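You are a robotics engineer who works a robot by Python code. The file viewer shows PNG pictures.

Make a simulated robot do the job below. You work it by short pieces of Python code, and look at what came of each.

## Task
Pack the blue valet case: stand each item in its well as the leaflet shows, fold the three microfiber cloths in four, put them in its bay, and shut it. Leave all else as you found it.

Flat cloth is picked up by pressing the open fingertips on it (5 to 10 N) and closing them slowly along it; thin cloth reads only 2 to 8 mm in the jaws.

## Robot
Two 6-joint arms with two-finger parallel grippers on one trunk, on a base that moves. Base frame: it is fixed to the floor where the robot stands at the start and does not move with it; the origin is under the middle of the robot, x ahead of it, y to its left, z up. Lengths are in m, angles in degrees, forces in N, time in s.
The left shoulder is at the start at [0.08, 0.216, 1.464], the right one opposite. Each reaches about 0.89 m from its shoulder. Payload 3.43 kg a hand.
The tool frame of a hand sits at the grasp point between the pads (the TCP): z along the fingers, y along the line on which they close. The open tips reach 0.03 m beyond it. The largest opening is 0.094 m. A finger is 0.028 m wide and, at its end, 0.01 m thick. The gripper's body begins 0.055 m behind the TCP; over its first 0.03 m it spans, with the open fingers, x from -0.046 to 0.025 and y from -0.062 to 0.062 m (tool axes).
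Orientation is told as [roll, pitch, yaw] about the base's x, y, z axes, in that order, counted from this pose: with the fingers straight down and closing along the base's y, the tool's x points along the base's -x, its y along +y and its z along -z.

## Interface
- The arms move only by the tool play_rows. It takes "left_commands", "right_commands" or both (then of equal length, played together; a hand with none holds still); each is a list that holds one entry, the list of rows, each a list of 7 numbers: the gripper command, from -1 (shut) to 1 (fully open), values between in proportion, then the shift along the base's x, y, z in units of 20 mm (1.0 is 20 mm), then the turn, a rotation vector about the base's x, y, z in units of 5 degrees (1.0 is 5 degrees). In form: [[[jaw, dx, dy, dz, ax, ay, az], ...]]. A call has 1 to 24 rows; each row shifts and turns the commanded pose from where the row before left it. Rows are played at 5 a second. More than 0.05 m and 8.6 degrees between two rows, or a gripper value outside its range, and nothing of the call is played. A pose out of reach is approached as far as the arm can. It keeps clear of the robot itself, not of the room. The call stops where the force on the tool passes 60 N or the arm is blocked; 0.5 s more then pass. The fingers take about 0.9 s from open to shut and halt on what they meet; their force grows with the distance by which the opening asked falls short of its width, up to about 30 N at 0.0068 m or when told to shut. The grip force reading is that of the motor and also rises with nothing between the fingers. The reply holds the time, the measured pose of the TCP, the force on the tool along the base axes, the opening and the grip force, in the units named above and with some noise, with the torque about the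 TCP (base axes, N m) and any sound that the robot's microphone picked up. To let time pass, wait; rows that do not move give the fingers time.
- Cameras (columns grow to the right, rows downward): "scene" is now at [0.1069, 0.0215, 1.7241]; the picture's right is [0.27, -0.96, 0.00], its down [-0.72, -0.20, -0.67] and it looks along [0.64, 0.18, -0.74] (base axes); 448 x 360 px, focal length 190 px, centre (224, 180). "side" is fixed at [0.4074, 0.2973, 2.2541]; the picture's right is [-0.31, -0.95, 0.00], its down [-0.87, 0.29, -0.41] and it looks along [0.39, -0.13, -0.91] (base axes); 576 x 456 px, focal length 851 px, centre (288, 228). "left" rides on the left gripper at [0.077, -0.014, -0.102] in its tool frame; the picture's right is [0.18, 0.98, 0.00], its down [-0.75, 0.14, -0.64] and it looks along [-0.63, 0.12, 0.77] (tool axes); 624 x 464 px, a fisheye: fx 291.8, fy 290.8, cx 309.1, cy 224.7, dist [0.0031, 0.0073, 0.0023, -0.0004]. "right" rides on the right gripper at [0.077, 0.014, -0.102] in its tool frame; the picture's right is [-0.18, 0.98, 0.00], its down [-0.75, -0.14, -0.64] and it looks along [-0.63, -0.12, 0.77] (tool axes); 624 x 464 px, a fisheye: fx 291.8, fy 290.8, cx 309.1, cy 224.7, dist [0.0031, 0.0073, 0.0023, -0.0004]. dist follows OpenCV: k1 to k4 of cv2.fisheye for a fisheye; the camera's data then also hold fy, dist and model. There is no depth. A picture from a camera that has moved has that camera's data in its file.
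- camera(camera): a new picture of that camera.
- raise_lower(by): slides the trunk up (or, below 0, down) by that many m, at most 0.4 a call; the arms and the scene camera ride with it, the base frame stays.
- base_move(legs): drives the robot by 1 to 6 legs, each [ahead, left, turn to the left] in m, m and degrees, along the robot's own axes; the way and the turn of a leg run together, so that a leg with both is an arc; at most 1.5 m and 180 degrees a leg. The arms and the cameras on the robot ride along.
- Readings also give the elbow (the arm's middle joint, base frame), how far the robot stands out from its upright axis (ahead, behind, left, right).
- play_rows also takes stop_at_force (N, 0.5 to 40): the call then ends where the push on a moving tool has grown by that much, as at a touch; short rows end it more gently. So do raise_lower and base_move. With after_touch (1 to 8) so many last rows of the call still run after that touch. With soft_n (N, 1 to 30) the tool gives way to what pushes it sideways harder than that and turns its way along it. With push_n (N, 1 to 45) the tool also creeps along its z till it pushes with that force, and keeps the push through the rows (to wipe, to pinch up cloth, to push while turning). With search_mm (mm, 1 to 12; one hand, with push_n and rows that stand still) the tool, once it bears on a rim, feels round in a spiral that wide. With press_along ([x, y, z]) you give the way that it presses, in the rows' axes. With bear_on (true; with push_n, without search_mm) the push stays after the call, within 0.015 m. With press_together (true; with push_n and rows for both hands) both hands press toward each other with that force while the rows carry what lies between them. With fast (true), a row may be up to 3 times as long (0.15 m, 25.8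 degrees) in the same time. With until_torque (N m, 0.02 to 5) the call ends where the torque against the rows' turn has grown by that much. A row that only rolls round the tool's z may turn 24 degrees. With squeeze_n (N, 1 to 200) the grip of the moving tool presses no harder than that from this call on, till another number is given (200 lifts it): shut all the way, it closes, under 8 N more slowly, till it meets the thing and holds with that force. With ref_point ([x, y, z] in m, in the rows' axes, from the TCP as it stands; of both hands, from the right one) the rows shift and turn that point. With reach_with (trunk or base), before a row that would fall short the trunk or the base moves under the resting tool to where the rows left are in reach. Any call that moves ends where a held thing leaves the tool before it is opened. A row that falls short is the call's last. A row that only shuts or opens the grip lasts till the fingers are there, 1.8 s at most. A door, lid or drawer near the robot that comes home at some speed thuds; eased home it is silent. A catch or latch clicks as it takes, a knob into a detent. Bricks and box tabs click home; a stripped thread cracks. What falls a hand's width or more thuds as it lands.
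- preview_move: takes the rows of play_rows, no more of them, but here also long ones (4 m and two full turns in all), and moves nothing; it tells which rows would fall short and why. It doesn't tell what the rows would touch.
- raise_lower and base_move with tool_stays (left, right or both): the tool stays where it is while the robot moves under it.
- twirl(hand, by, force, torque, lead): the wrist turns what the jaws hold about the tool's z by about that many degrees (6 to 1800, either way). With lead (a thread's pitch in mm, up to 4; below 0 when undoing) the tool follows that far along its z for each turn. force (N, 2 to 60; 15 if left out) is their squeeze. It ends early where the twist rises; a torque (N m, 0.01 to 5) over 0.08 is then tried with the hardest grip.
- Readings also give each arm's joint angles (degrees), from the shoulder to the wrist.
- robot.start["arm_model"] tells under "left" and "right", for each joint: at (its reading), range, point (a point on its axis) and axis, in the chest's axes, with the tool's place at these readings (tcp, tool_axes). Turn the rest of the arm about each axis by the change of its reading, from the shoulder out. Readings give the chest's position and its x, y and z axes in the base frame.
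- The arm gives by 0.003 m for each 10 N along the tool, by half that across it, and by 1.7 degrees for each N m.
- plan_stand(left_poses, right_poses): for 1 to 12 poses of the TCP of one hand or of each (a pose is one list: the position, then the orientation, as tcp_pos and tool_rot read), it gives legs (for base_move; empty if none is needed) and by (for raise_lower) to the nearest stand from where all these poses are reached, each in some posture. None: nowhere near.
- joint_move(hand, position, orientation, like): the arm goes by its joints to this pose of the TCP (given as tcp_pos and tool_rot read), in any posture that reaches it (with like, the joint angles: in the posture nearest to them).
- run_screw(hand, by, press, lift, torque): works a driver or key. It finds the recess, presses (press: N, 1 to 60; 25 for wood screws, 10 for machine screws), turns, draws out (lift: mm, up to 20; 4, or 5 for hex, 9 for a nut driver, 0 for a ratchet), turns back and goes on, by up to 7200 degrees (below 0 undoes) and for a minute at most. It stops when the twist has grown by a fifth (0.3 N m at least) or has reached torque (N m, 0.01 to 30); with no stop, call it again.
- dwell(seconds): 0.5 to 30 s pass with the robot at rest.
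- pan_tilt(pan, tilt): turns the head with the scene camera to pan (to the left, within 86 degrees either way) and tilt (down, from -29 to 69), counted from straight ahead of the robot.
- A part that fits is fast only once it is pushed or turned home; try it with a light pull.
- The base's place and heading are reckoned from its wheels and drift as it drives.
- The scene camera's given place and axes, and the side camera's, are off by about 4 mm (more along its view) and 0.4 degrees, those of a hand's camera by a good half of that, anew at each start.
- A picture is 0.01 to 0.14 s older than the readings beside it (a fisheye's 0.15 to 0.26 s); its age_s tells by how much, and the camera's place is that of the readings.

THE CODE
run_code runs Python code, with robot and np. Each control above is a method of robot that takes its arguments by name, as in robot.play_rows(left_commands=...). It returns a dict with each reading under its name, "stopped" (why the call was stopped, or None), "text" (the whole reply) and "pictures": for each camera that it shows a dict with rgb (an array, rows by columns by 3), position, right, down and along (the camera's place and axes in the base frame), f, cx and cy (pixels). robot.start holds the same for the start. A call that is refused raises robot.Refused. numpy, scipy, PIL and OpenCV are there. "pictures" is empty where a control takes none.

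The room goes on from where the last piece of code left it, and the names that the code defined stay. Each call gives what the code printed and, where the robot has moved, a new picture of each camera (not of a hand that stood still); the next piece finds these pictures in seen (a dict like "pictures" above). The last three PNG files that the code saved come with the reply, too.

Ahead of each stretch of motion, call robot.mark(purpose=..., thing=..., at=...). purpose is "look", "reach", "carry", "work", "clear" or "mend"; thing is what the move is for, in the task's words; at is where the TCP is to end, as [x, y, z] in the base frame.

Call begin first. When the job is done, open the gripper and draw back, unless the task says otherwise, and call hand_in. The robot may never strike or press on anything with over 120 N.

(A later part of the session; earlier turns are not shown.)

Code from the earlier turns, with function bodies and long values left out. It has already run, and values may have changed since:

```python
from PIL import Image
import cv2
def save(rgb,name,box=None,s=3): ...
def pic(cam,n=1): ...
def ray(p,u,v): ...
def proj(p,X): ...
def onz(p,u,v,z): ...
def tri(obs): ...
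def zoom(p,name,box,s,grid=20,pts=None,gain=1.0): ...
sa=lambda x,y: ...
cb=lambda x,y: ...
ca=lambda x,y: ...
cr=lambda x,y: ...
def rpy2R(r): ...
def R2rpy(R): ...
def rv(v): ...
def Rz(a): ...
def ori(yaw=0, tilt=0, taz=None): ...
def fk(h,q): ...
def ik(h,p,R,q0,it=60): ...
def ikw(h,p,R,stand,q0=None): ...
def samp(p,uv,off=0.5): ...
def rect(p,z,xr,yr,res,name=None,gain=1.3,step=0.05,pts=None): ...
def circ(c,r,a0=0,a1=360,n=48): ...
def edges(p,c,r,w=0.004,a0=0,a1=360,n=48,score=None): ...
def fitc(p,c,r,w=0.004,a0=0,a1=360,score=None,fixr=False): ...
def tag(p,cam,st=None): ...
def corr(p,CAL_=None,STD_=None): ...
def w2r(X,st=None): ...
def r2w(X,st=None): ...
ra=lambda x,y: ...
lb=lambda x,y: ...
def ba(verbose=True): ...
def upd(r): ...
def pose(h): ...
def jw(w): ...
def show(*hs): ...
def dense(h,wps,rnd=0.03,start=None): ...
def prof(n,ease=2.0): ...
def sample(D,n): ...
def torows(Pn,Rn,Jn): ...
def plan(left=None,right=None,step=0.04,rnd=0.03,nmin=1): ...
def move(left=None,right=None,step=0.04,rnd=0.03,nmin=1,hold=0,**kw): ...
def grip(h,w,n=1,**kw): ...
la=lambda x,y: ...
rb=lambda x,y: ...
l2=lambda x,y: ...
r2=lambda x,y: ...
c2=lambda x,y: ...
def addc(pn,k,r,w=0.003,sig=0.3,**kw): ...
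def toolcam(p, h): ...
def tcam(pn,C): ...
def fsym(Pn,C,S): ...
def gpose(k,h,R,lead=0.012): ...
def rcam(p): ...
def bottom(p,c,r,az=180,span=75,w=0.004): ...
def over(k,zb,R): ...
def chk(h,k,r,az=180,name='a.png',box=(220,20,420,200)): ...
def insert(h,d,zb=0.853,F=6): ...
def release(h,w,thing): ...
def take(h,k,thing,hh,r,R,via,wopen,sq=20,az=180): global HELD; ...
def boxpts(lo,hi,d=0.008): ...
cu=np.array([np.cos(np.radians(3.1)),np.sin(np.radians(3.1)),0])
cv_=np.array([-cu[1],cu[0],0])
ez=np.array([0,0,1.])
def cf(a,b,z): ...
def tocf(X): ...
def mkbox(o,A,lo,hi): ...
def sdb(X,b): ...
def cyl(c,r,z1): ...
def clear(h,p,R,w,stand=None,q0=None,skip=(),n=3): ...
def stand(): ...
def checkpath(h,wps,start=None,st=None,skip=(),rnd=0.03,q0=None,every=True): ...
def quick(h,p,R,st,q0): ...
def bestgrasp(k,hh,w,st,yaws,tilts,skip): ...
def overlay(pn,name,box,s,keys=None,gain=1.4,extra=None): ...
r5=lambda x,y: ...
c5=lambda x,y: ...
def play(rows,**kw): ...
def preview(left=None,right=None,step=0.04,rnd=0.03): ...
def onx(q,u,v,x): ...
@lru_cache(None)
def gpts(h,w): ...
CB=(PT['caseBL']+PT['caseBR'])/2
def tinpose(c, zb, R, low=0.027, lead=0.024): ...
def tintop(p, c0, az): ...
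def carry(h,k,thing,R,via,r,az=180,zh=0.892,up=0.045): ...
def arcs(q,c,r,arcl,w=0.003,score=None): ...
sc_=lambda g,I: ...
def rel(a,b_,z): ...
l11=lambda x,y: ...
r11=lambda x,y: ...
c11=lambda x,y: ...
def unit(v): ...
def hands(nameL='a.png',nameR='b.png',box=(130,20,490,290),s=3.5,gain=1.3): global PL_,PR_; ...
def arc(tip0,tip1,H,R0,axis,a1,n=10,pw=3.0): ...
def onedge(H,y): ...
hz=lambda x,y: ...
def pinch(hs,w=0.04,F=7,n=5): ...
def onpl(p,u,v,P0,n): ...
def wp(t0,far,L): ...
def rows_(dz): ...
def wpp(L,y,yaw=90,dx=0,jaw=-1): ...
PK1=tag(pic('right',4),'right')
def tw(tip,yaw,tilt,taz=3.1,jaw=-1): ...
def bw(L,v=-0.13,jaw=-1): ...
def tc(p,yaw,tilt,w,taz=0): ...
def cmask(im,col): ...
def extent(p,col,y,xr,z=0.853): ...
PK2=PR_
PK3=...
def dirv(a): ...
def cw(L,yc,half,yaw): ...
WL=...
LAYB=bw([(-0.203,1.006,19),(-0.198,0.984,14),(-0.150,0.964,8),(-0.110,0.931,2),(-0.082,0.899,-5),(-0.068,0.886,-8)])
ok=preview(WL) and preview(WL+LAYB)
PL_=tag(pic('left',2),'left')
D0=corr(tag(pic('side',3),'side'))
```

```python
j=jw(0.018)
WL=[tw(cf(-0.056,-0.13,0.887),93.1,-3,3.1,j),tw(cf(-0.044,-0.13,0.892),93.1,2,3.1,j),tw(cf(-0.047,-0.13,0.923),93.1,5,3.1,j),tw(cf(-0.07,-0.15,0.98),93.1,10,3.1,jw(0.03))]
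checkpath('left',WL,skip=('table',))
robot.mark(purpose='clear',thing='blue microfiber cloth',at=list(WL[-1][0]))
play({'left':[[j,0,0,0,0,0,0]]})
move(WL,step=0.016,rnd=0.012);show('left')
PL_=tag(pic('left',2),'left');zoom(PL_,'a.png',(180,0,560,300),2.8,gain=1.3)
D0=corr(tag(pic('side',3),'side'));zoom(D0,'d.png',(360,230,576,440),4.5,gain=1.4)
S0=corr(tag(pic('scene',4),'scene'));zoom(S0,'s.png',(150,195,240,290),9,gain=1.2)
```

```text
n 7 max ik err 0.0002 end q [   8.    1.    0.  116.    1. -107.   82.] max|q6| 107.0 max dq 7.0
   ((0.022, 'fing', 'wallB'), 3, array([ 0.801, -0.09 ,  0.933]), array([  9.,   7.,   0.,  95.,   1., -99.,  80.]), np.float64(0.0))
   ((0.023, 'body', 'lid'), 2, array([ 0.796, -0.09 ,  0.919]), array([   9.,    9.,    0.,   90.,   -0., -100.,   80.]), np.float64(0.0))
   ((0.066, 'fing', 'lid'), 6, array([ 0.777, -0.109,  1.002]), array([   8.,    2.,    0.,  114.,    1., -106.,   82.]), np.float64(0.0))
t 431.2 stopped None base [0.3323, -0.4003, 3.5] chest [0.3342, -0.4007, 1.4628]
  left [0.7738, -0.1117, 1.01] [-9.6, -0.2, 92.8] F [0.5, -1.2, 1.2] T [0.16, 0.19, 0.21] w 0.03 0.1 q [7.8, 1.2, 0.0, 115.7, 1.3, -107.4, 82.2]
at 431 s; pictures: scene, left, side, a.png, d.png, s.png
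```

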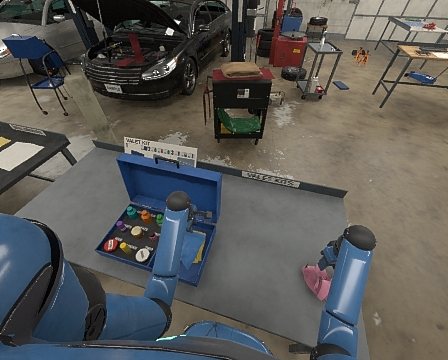

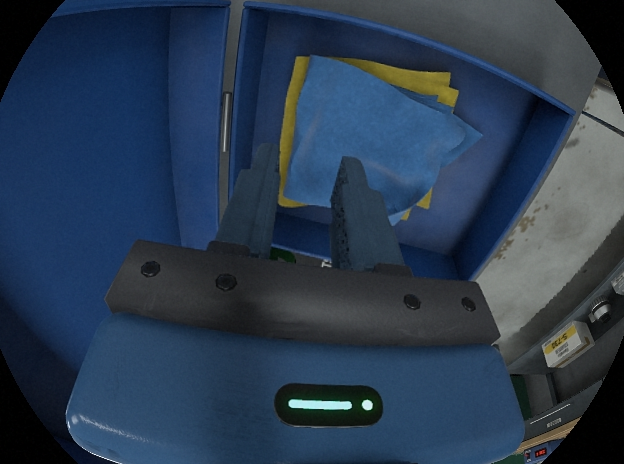

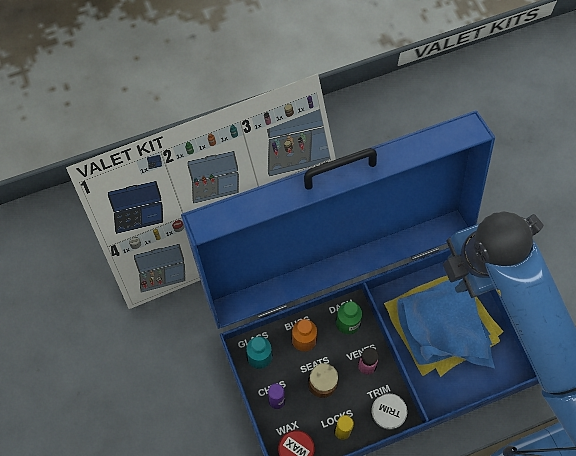

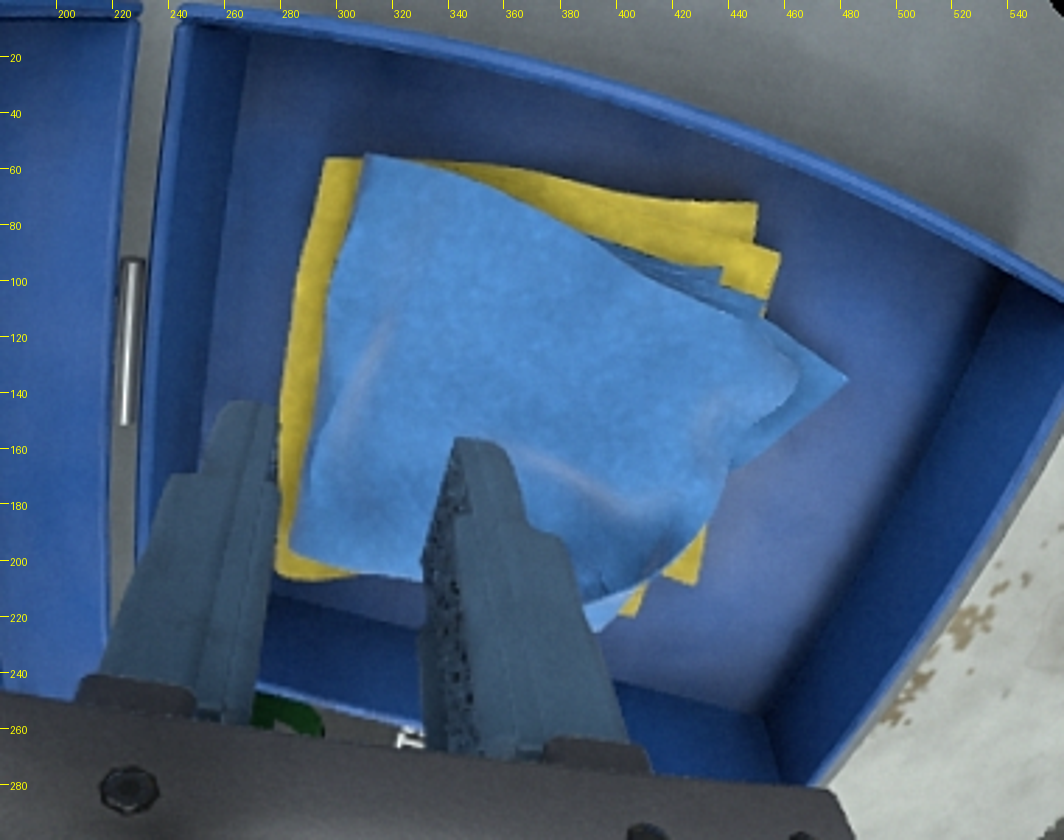

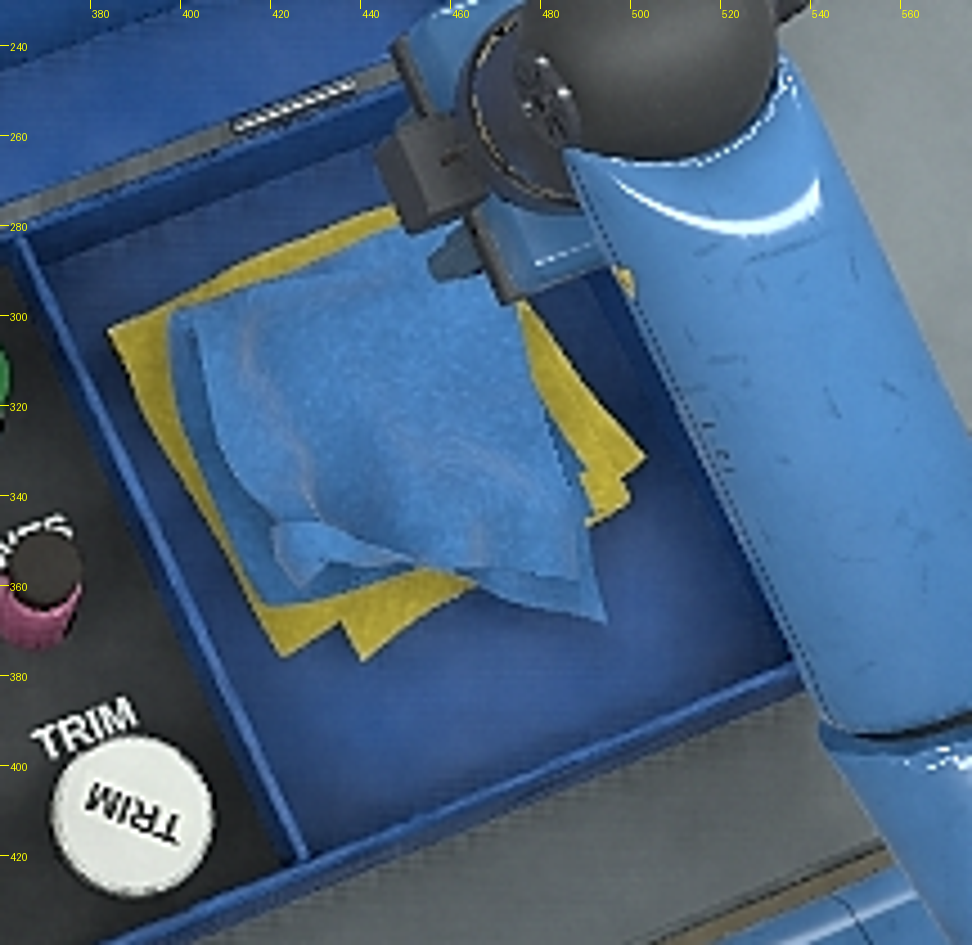

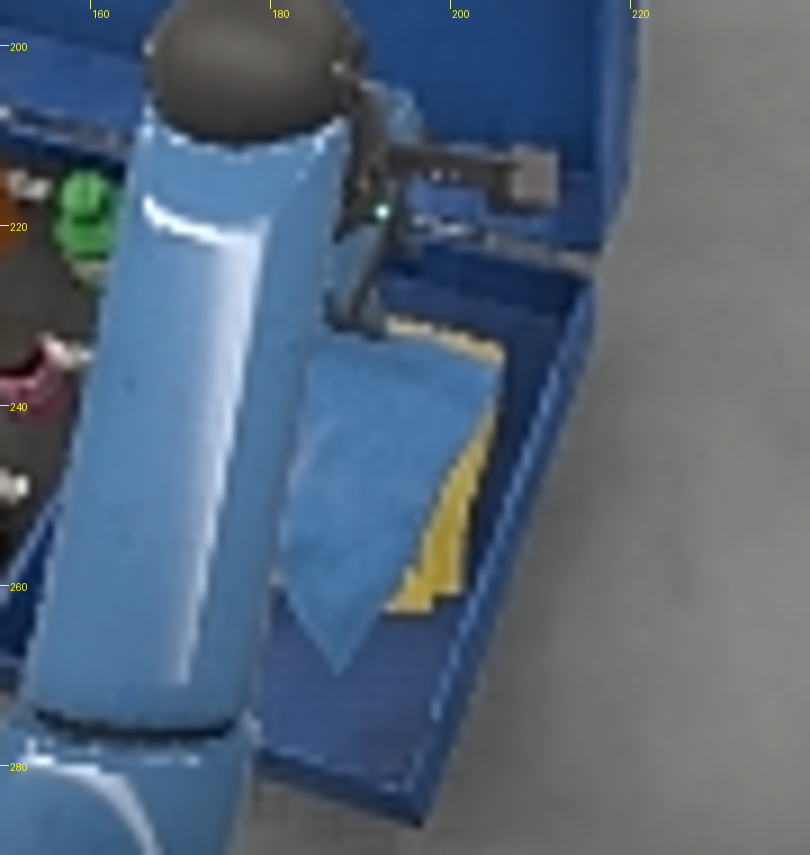

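```python
PL_=tag(pic('left',5),'left');L=corr(PL_);D0=corr(tag(pic('side',8),'side'))
zoom(PL_,'a.png',(350,100,500,240),7,gain=1.5);zoom(D0,'d.png',(390,290,500,380),10,gain=1.5)
def rectc(p,z,name,ur=(-0.26,0.0),vr=(-0.24,-0.01),res=0.0003,gain=1.4):
    from PIL import ImageDraw
    us=np.arange(ur[1],ur[0],-res);vs=np.arange(vr[1],vr[0],-res);U,V=np.meshgrid(us,vs,indexing='ij')
    X=CB+U[...,None]*cu+V[...,None]*cv_+z*ez;uv=proj(p,X)
    out=cv2.remap(p['rgb'],(uv[...,0]-.5).astype(np.float32),(uv[...,1]-.5).astype(np.float32),cv2.INTER_CUBIC)
    im=Image.fromarray(np.clip(out*gain,0,255).astype(np.uint8));d=ImageDraw.Draw(im)
    for u in np.arange(-0.25,0,0.05):
        d.text((2,(ur[1]-u)/res-5),'%.2f'%u,fill=(255,255,0))
        for v in np.arange(-0.2,0,0.05):
            x=(vr[1]-v)/res;y=(ur[1]-u)/res;d.ellipse([x-1.5,y-1.5,x+1.5,y+1.5],fill=(255,0,0))
    for v in np.arange(-0.2,0,0.05): d.text(((vr[1]-v)/res-10,2),'%.2f'%v,fill=(255,255,0))
    im.save(name);return im
i1=rectc(L,0.872,'t1.png');i2=rectc(D0,0.872,'t2.png')
im=Image.new('RGB',(i1.width*2,i1.height));im.paste(i1,(0,0));im.paste(i2,(i1.width,0));im.save('e.png')
import os;os.remove('t1.png');os.remove('t2.png')
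for a_,b_ in (((393,225),(427,360)),((393,225),(421,346)),((482,135),(494.5,368)),((464,130),(488,358)),((283,196),(404,299))):
    X,e=tri([(L,*a_),(D0,*b_)]);print(tocf(X).round(3),e)
```

```text
[-0.158 -0.068  0.888] [array([ 2.4, -0.4]), array([-1.2, -0.9])]
[-0.145 -0.071  0.9  ] [array([-8.8,  1.7]), array([4.1, 3.2])]
[-0.21  -0.174  0.865] [array([-0.1,  0.1]), array([0.1, 0. ])]
[-0.191 -0.172  0.865] [array([-0.4,  0.2]), array([0.3, 0.1])]
[-0.05  -0.076  0.898] [array([2.6, 0. ]), array([-0.7, -1.3])]
at 431 s; pictures: a.png, d.png, e.png
```

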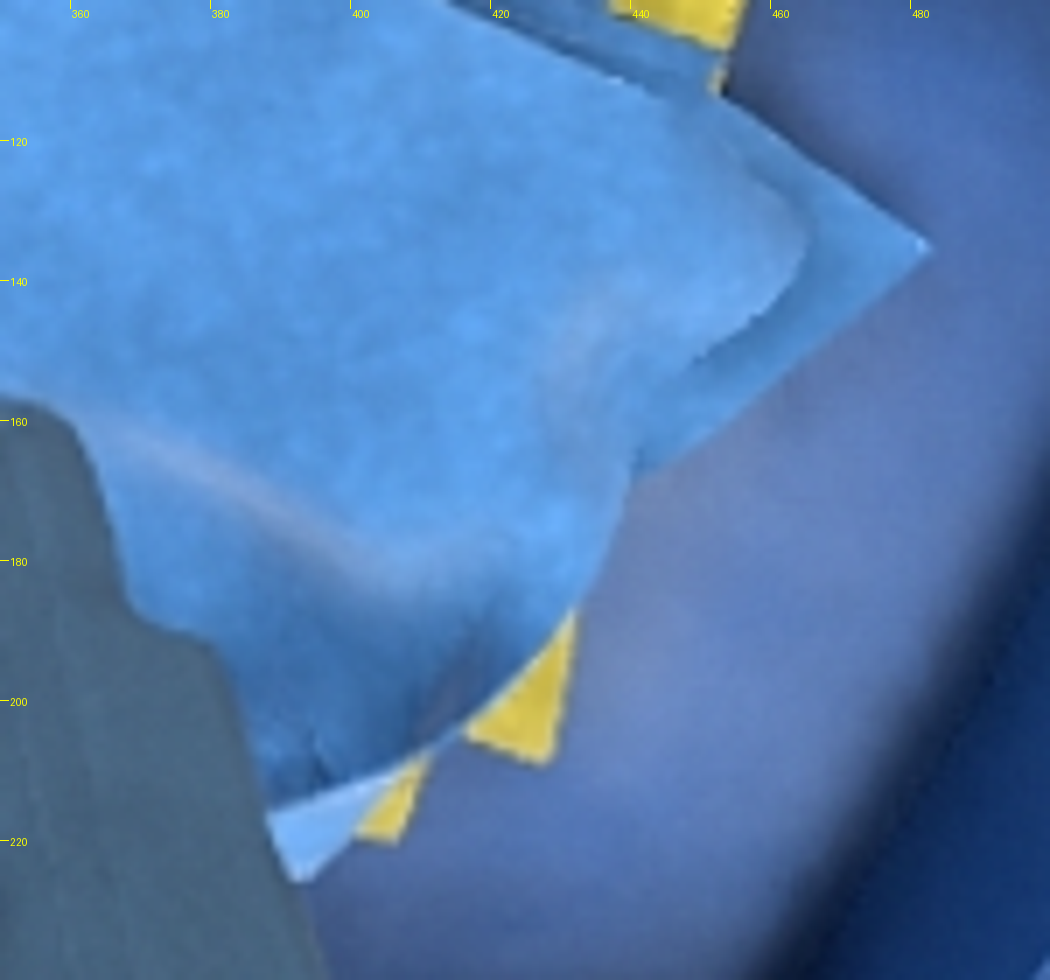

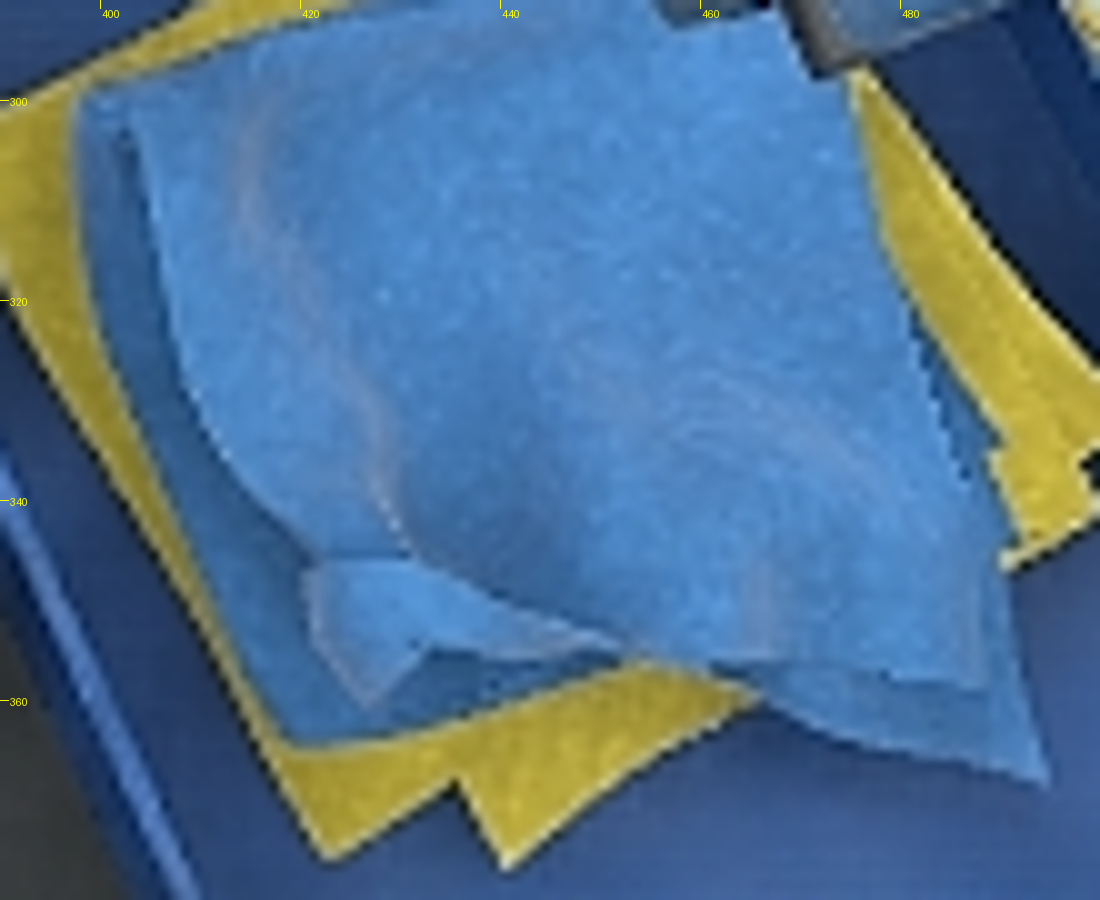

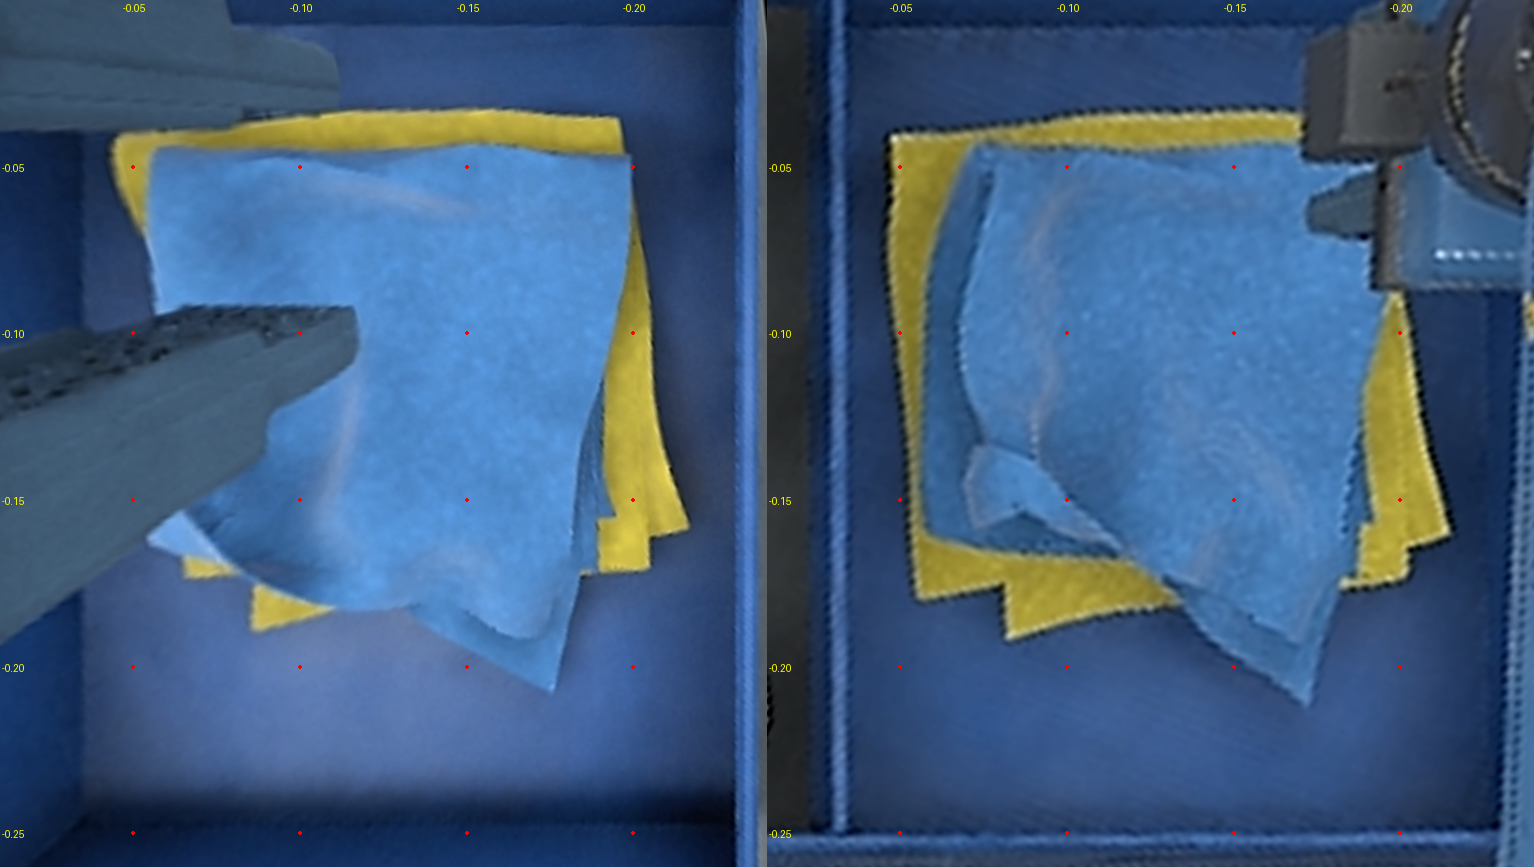

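```python
PK4=tag(pic('right',6),'right')
zoom(PK4,'a.png',(160,0,400,175),5.5,gain=1.25)
for n in ['PK1','PK2','PK3','PKs','PK1l']:
    p=globals()[n];print(n,p.get('cam'),p.get('st'),np.round(p['position'],3),np.round(p['along'],2))
def pinkbox(p,m=12):
    mk=cmask(p['rgb'],'pink');c=proj(corr(p),np.array([0.78,-0.70,0.87]))
    ys,xs=np.nonzero(mk);k=np.hypot(xs-c[0],ys-c[1])<160;xs,ys=xs[k],ys[k]
    return (max(xs.min()-m,0),max(ys.min()-m,0),min(xs.max()+m,p['rgb'].shape[1]),min(ys.max()+m,p['rgb'].shape[0]))
for n,f in (('PK1','b.png'),('PK2','c.png')):
    p=globals()[n];b=pinkbox(p);print(b);zoom(p,f,b,1100/max(b[2]-b[0],b[3]-b[1]),gain=1.25)
```

```text
PK1 right 3 [ 0.67  -0.717  1.076] [ 0.23  0.63 -0.74]
PK2 right 3 [ 0.69  -0.697  1.075] [ 0.22  0.63 -0.74]
PK3 right 3 [ 0.773 -0.766  1.09 ] [ 0.21  0.63 -0.75]
PKs scene 3 [ 0.439 -0.373  1.723] [ 0.63  0.22 -0.74]
PK1l left 3 [ 0.644 -0.411  1.04 ] [ 0.64  0.1  -0.76]
(np.int64(109), 0, np.int64(329), np.int64(190))
(np.int64(130), 0, np.int64(355), np.int64(166))
at 431 s; pictures: a.png, b.png, c.png
```

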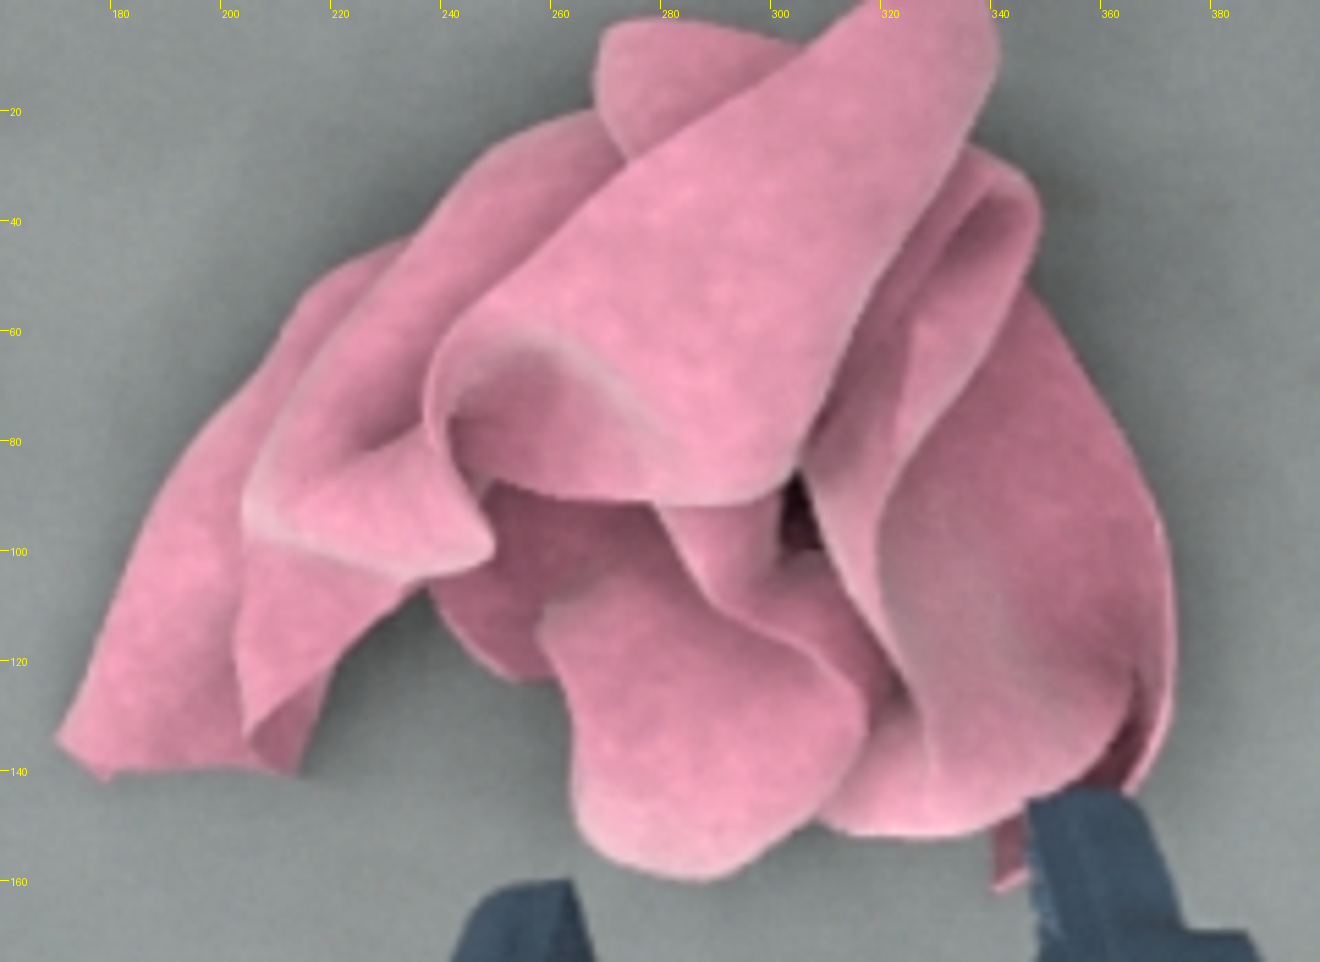

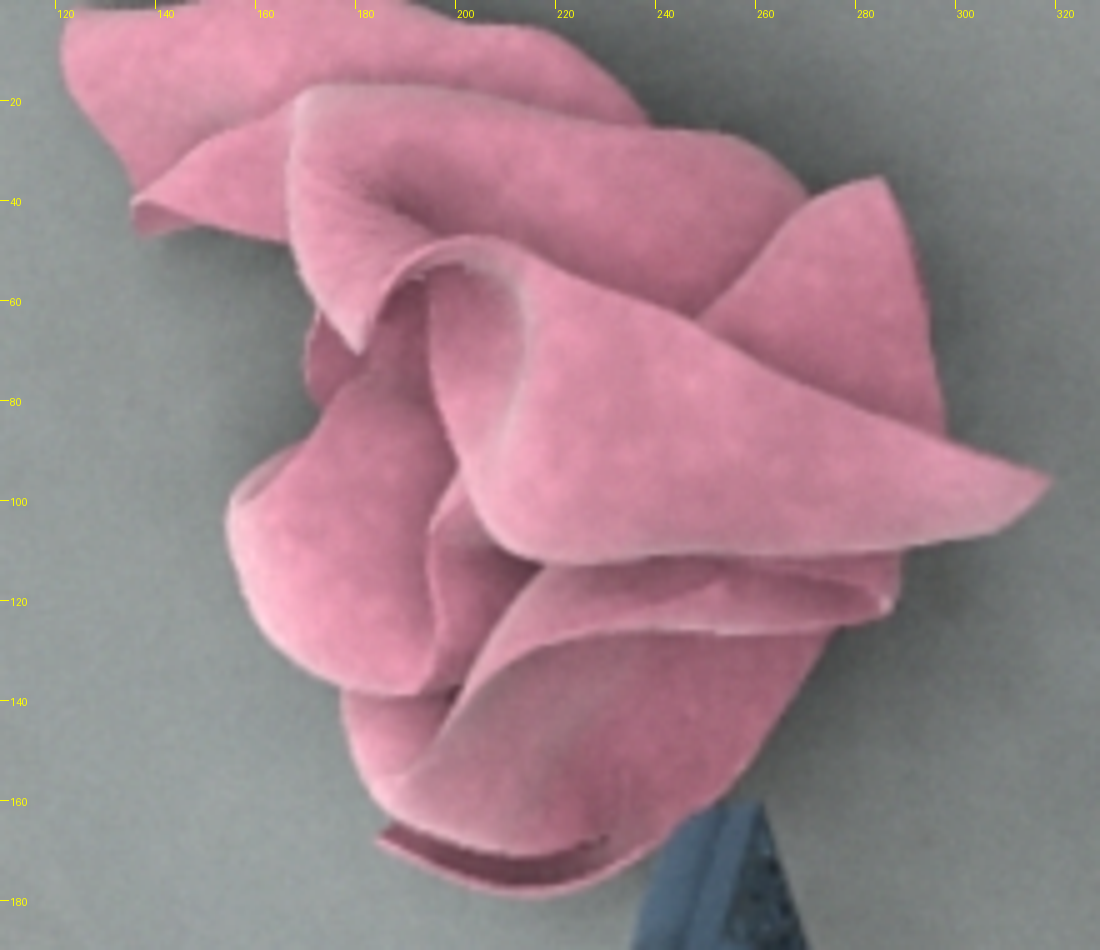

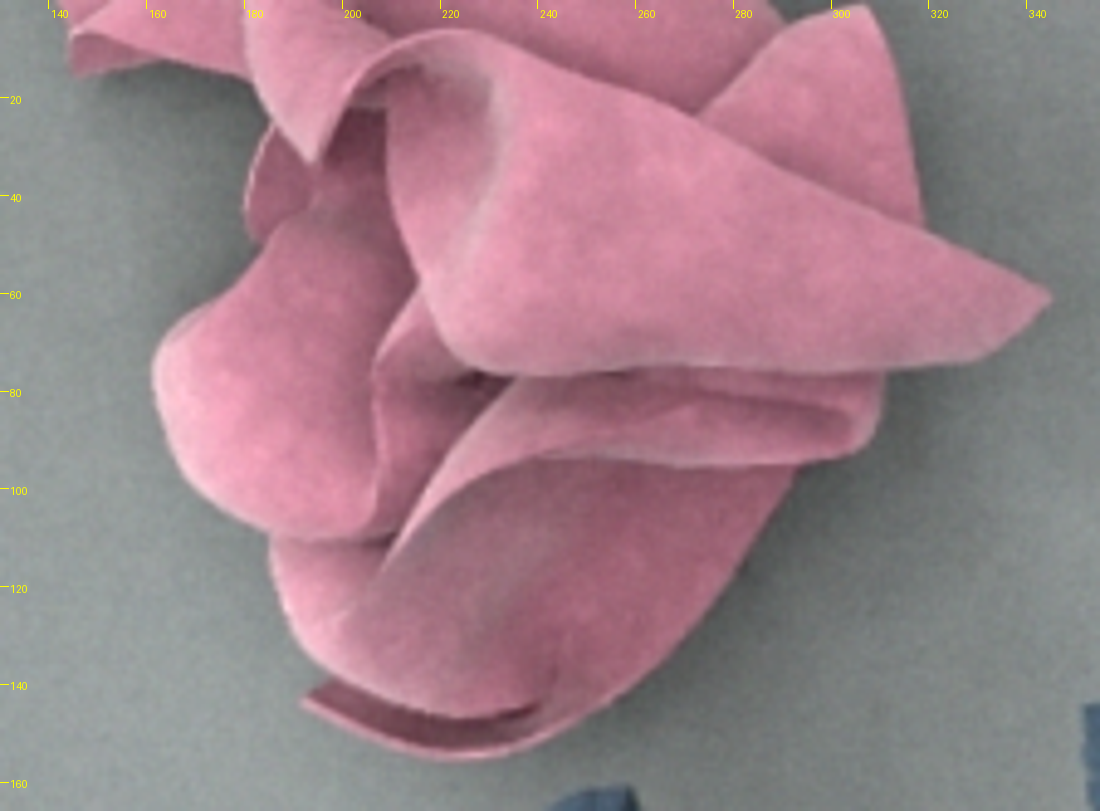

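```python
for n,f in (('PK3','a.png'),('PK1l','b.png')):
    p=globals()[n];b=pinkbox(p);print(b);zoom(p,f,b,1100/max(b[2]-b[0],b[3]-b[1]),gain=1.3)
PKs2=tag(pic('scene',12),'scene');zoom(PKs2,'s.png',(295,255,350,305),18,gain=1.2)
P1,P2,P3,P4=[corr(p) for p in (PK1,PK2,PK3,PK4)]
for nm,obs in (('B',[(P1,319,97),(P2,345,61)]),('sharp',[(P1,180,70),(P2,194,33),(P4,249,100)]),('A',[(P1,184,168),(P2,191,144),(P4,340,162)]),('e1',[(P1,135,40),(P2,144,7),(P4,205,134)]),('e2',[(P1,137,47),(P2,144,16),(P4,214,140)]),('D',[(P1,285,36),(P2,307,1),(P4,270,6)]),('loop',[(P1,287,122),(P2,308,89),(P4,348,36)])):
    X,e=tri(obs);print(nm,X.round(3),e)
```

```text
(np.int64(218), np.int64(5), np.int64(466), np.int64(217))
(0, np.int64(107), np.int64(96), np.int64(352))
B [ 0.699 -0.671  0.899] [array([-0.4, -0.3]), array([0.4, 0.3])]
sharp [ 0.789 -0.709  0.894] [array([-0.1, -0.2]), array([0. , 0.2]), array([-0. , -0.1])]
A [ 0.83  -0.626  0.882] [array([-0.5,  0.1]), array([ 0.5, -0.2]), array([0.1, 0.1])]
e1 [ 0.831 -0.745  0.878] [array([-0.1,  0.7]), array([ 0.9, -0.4]), array([-0.6,  0.4])]
e2 [ 0.842 -0.74   0.866] [array([-0.3,  0.8]), array([1.7, 0. ]), array([-1.3,  0.6])]
D [ 0.718 -0.711  0.869] [array([-0.3, -0.4]), array([0.2, 0.6]), array([-0.1, -0.1])]
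loop [ 0.727 -0.651  0.883] [array([-0. , -0.8]), array([-0.2,  1.3]), array([-0.4, -0.3])]
at 431 s; pictures: a.png, b.png, s.png
```

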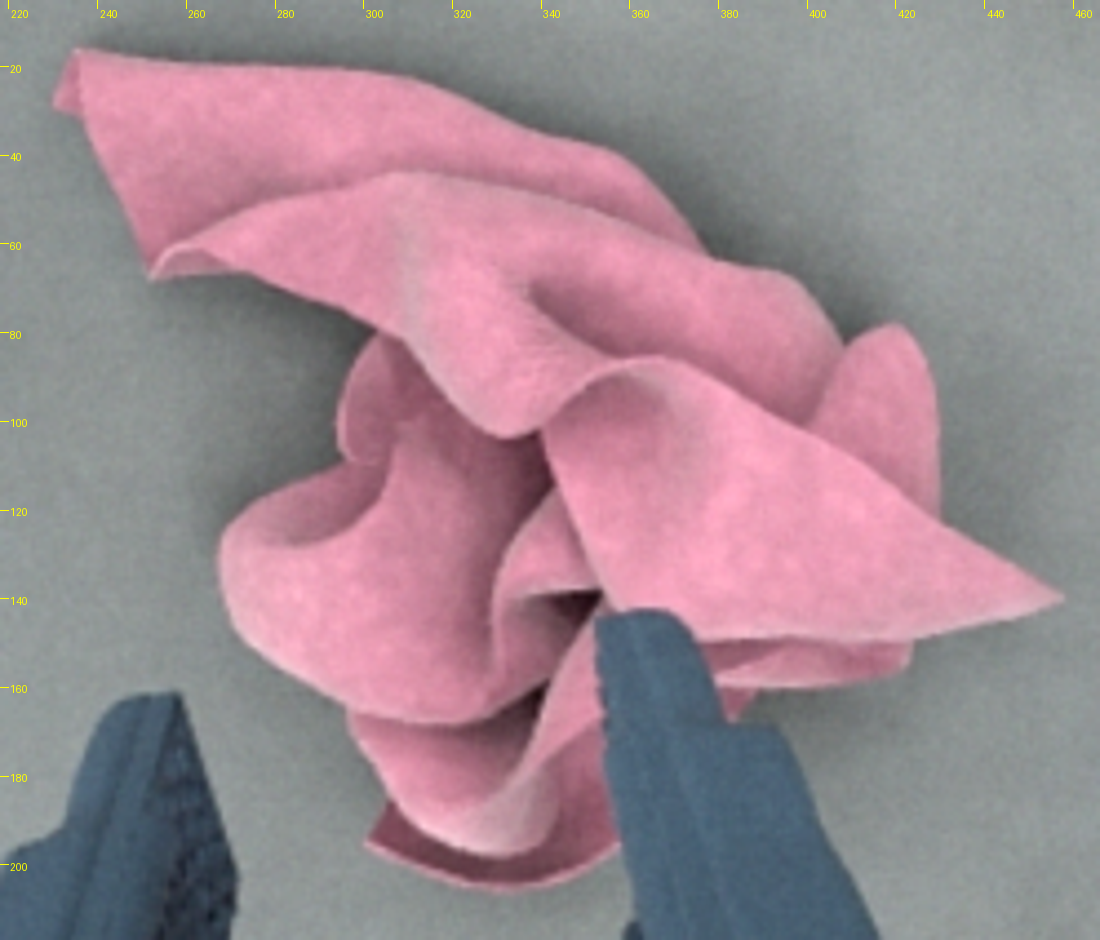

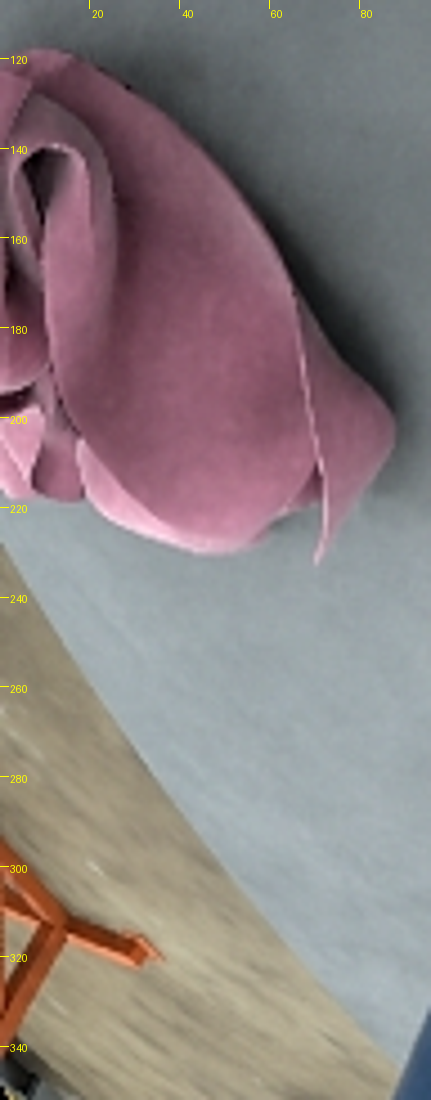

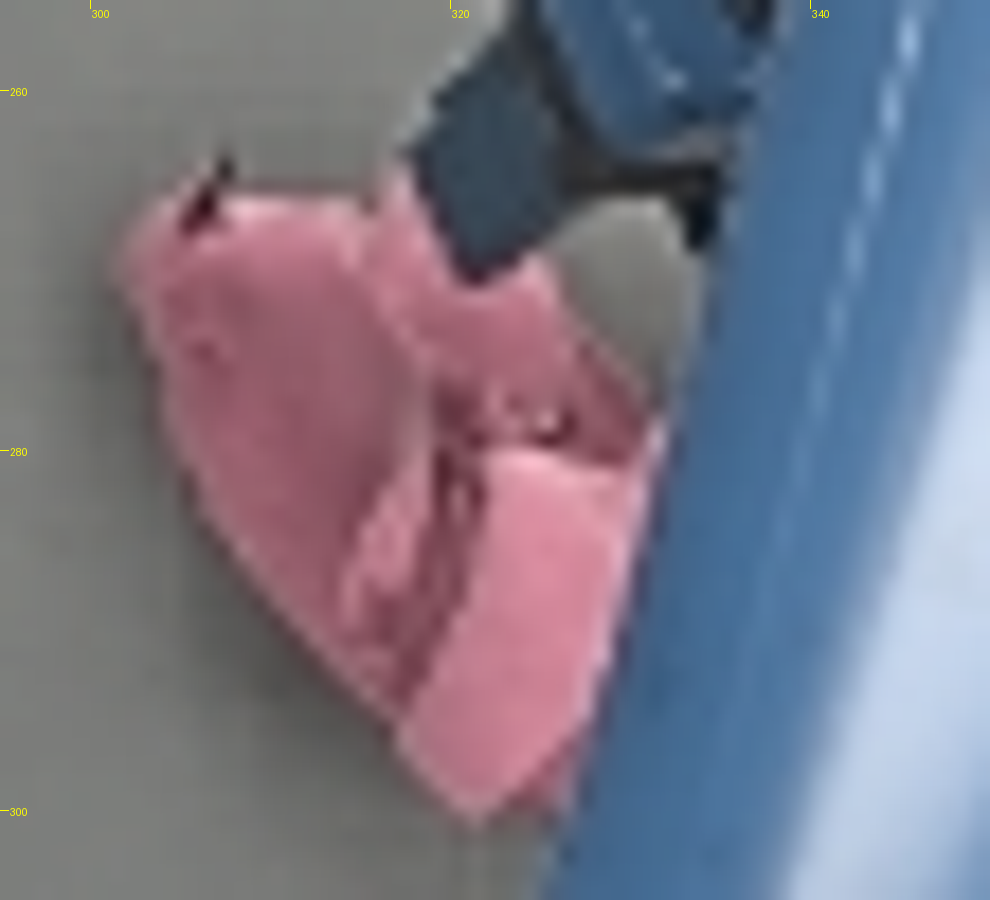

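```python
for nm,obs in (('B',[(P1,319,97),(P2,345,61),(P3,457.5,140)]),('blunt',[(P1,308,107),(P2,330,73)]),('curl',[(P1,205,47),(P2,224,6),(P3,366,85)]),('A',[(P1,184,168),(P2,191,144),(P3,300,195)])):
    X,e=tri(obs);print(nm,X.round(3),e)
WL=[tw((0.76,-0.20,1.0),70,12,jaw=jw(0.03)),tw((0.75,-0.36,0.985),15,14,-15,jaw=jw(0.03)),tw((0.75,-0.52,0.95),-35,18,-40,jaw=jw(0.03))]
WR=[tw((0.76,-0.685,0.97),8,3,0,jaw=jw(0.04)),tw((0.715,-0.69,0.94),-10,0,0,jaw=jw(0.04))]
preview(WL,WR)
checkpath('left',WL,skip=('table',))
```

```text
B [ 0.699 -0.67   0.896] [array([-0.1, -0.7]), array([0.1, 0.5]), array([0. , 0.2])]
blunt [ 0.709 -0.662  0.887] [array([-0.9, -0.6]), array([0.9, 0.6])]
curl [ 0.763 -0.719  0.898] [array([ 0. , -0.7]), array([-0.3,  0.8]), array([ 0.2, -0. ])]
A [ 0.833 -0.624  0.878] [array([-0.3, -0.4]), array([ 0.5, -0.1]), array([-0.1,  0.5])]
every row is in reach
n 34 max ik err 0.0002 end q [-48.  10.   0.  97.  -2. -90.  10.] max|q6| 109.0 max dq 3.0
   ((0.069, 'fing', 'lid'), 0, array([ 0.774, -0.112,  1.01 ]), array([   8.,    1.,    0.,  116.,    1., -107.,   82.]), np.float64(0.0))
   ((0.079, 'fing', 'wallR'), 4, array([ 0.762, -0.162,  1.021]), array([  -1.,   -1.,    0.,  121.,   -0., -108.,   77.]), np.float64(0.0))
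   ((0.183, 'upper', 'wallF'), 29, array([ 0.743, -0.463,  0.99 ]), array([-44.,   6.,   0., 105.,  -3., -94.,  21.]), np.float64(0.0))
at 431 s; pictures: scene, side
```

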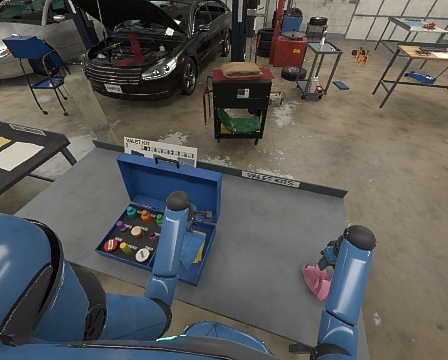

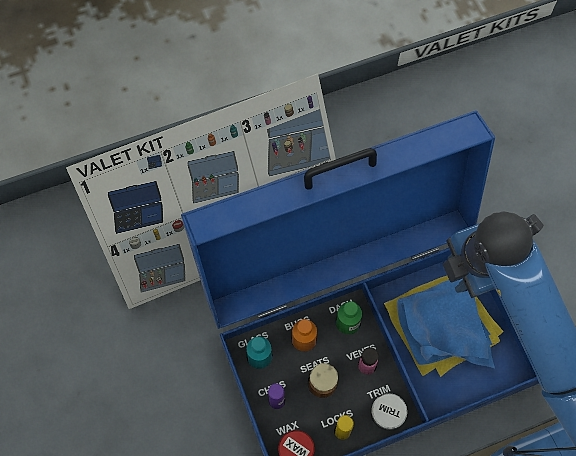

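```python
WR=[tw((0.76,-0.68,0.97),8,3,0,jaw=jw(0.04)),tw((0.716,-0.678,0.94),-12,0,0,jaw=jw(0.04))]
WL[-1]=tw((0.755,-0.515,0.945),-35,18,-40,jaw=jw(0.025))
robot.mark(purpose='reach',thing='pink microfiber cloth',at=[0.716,-0.678,0.91])
move(WL,WR,step=0.035);show()
PL_=tag(pic('left',4),'left');PR_=tag(pic('right',4),'right');PK5=PR_;PK5l=PL_
b=pinkbox(PL_);zoom(PL_,'a.png',b,1100/max(b[2]-b[0],b[3]-b[1]),gain=1.5)
b=pinkbox(PR_);zoom(PR_,'b.png',b,1100/max(b[2]-b[0],b[3]-b[1]),gain=1.25)
```

```text
t 436.2 stopped None base [0.3323, -0.4003, 3.5] chest [0.3341, -0.4006, 1.4628]
  left [0.7475, -0.5095, 0.9736] [-2.2, -17.9, -34.6] F [0.1, -0.4, 1.5] T [0.03, 0.3, 0.1] w 0.024 0.1 q [-47.2, 10.0, 0.0, 96.8, -0.6, -88.8, 8.7]
  right [0.7158, -0.6774, 0.9699] [-0.1, -0.1, -12.1] F [-0.1, -1.4, 0.1] T [0.27, 0.02, 0.16] w 0.0405 0.0 q [16.2, -8.1, 0.0, 118.5, -0.1, -110.3, -0.7]
at 436 s; pictures: scene, right, left, side, a.png, b.png
```

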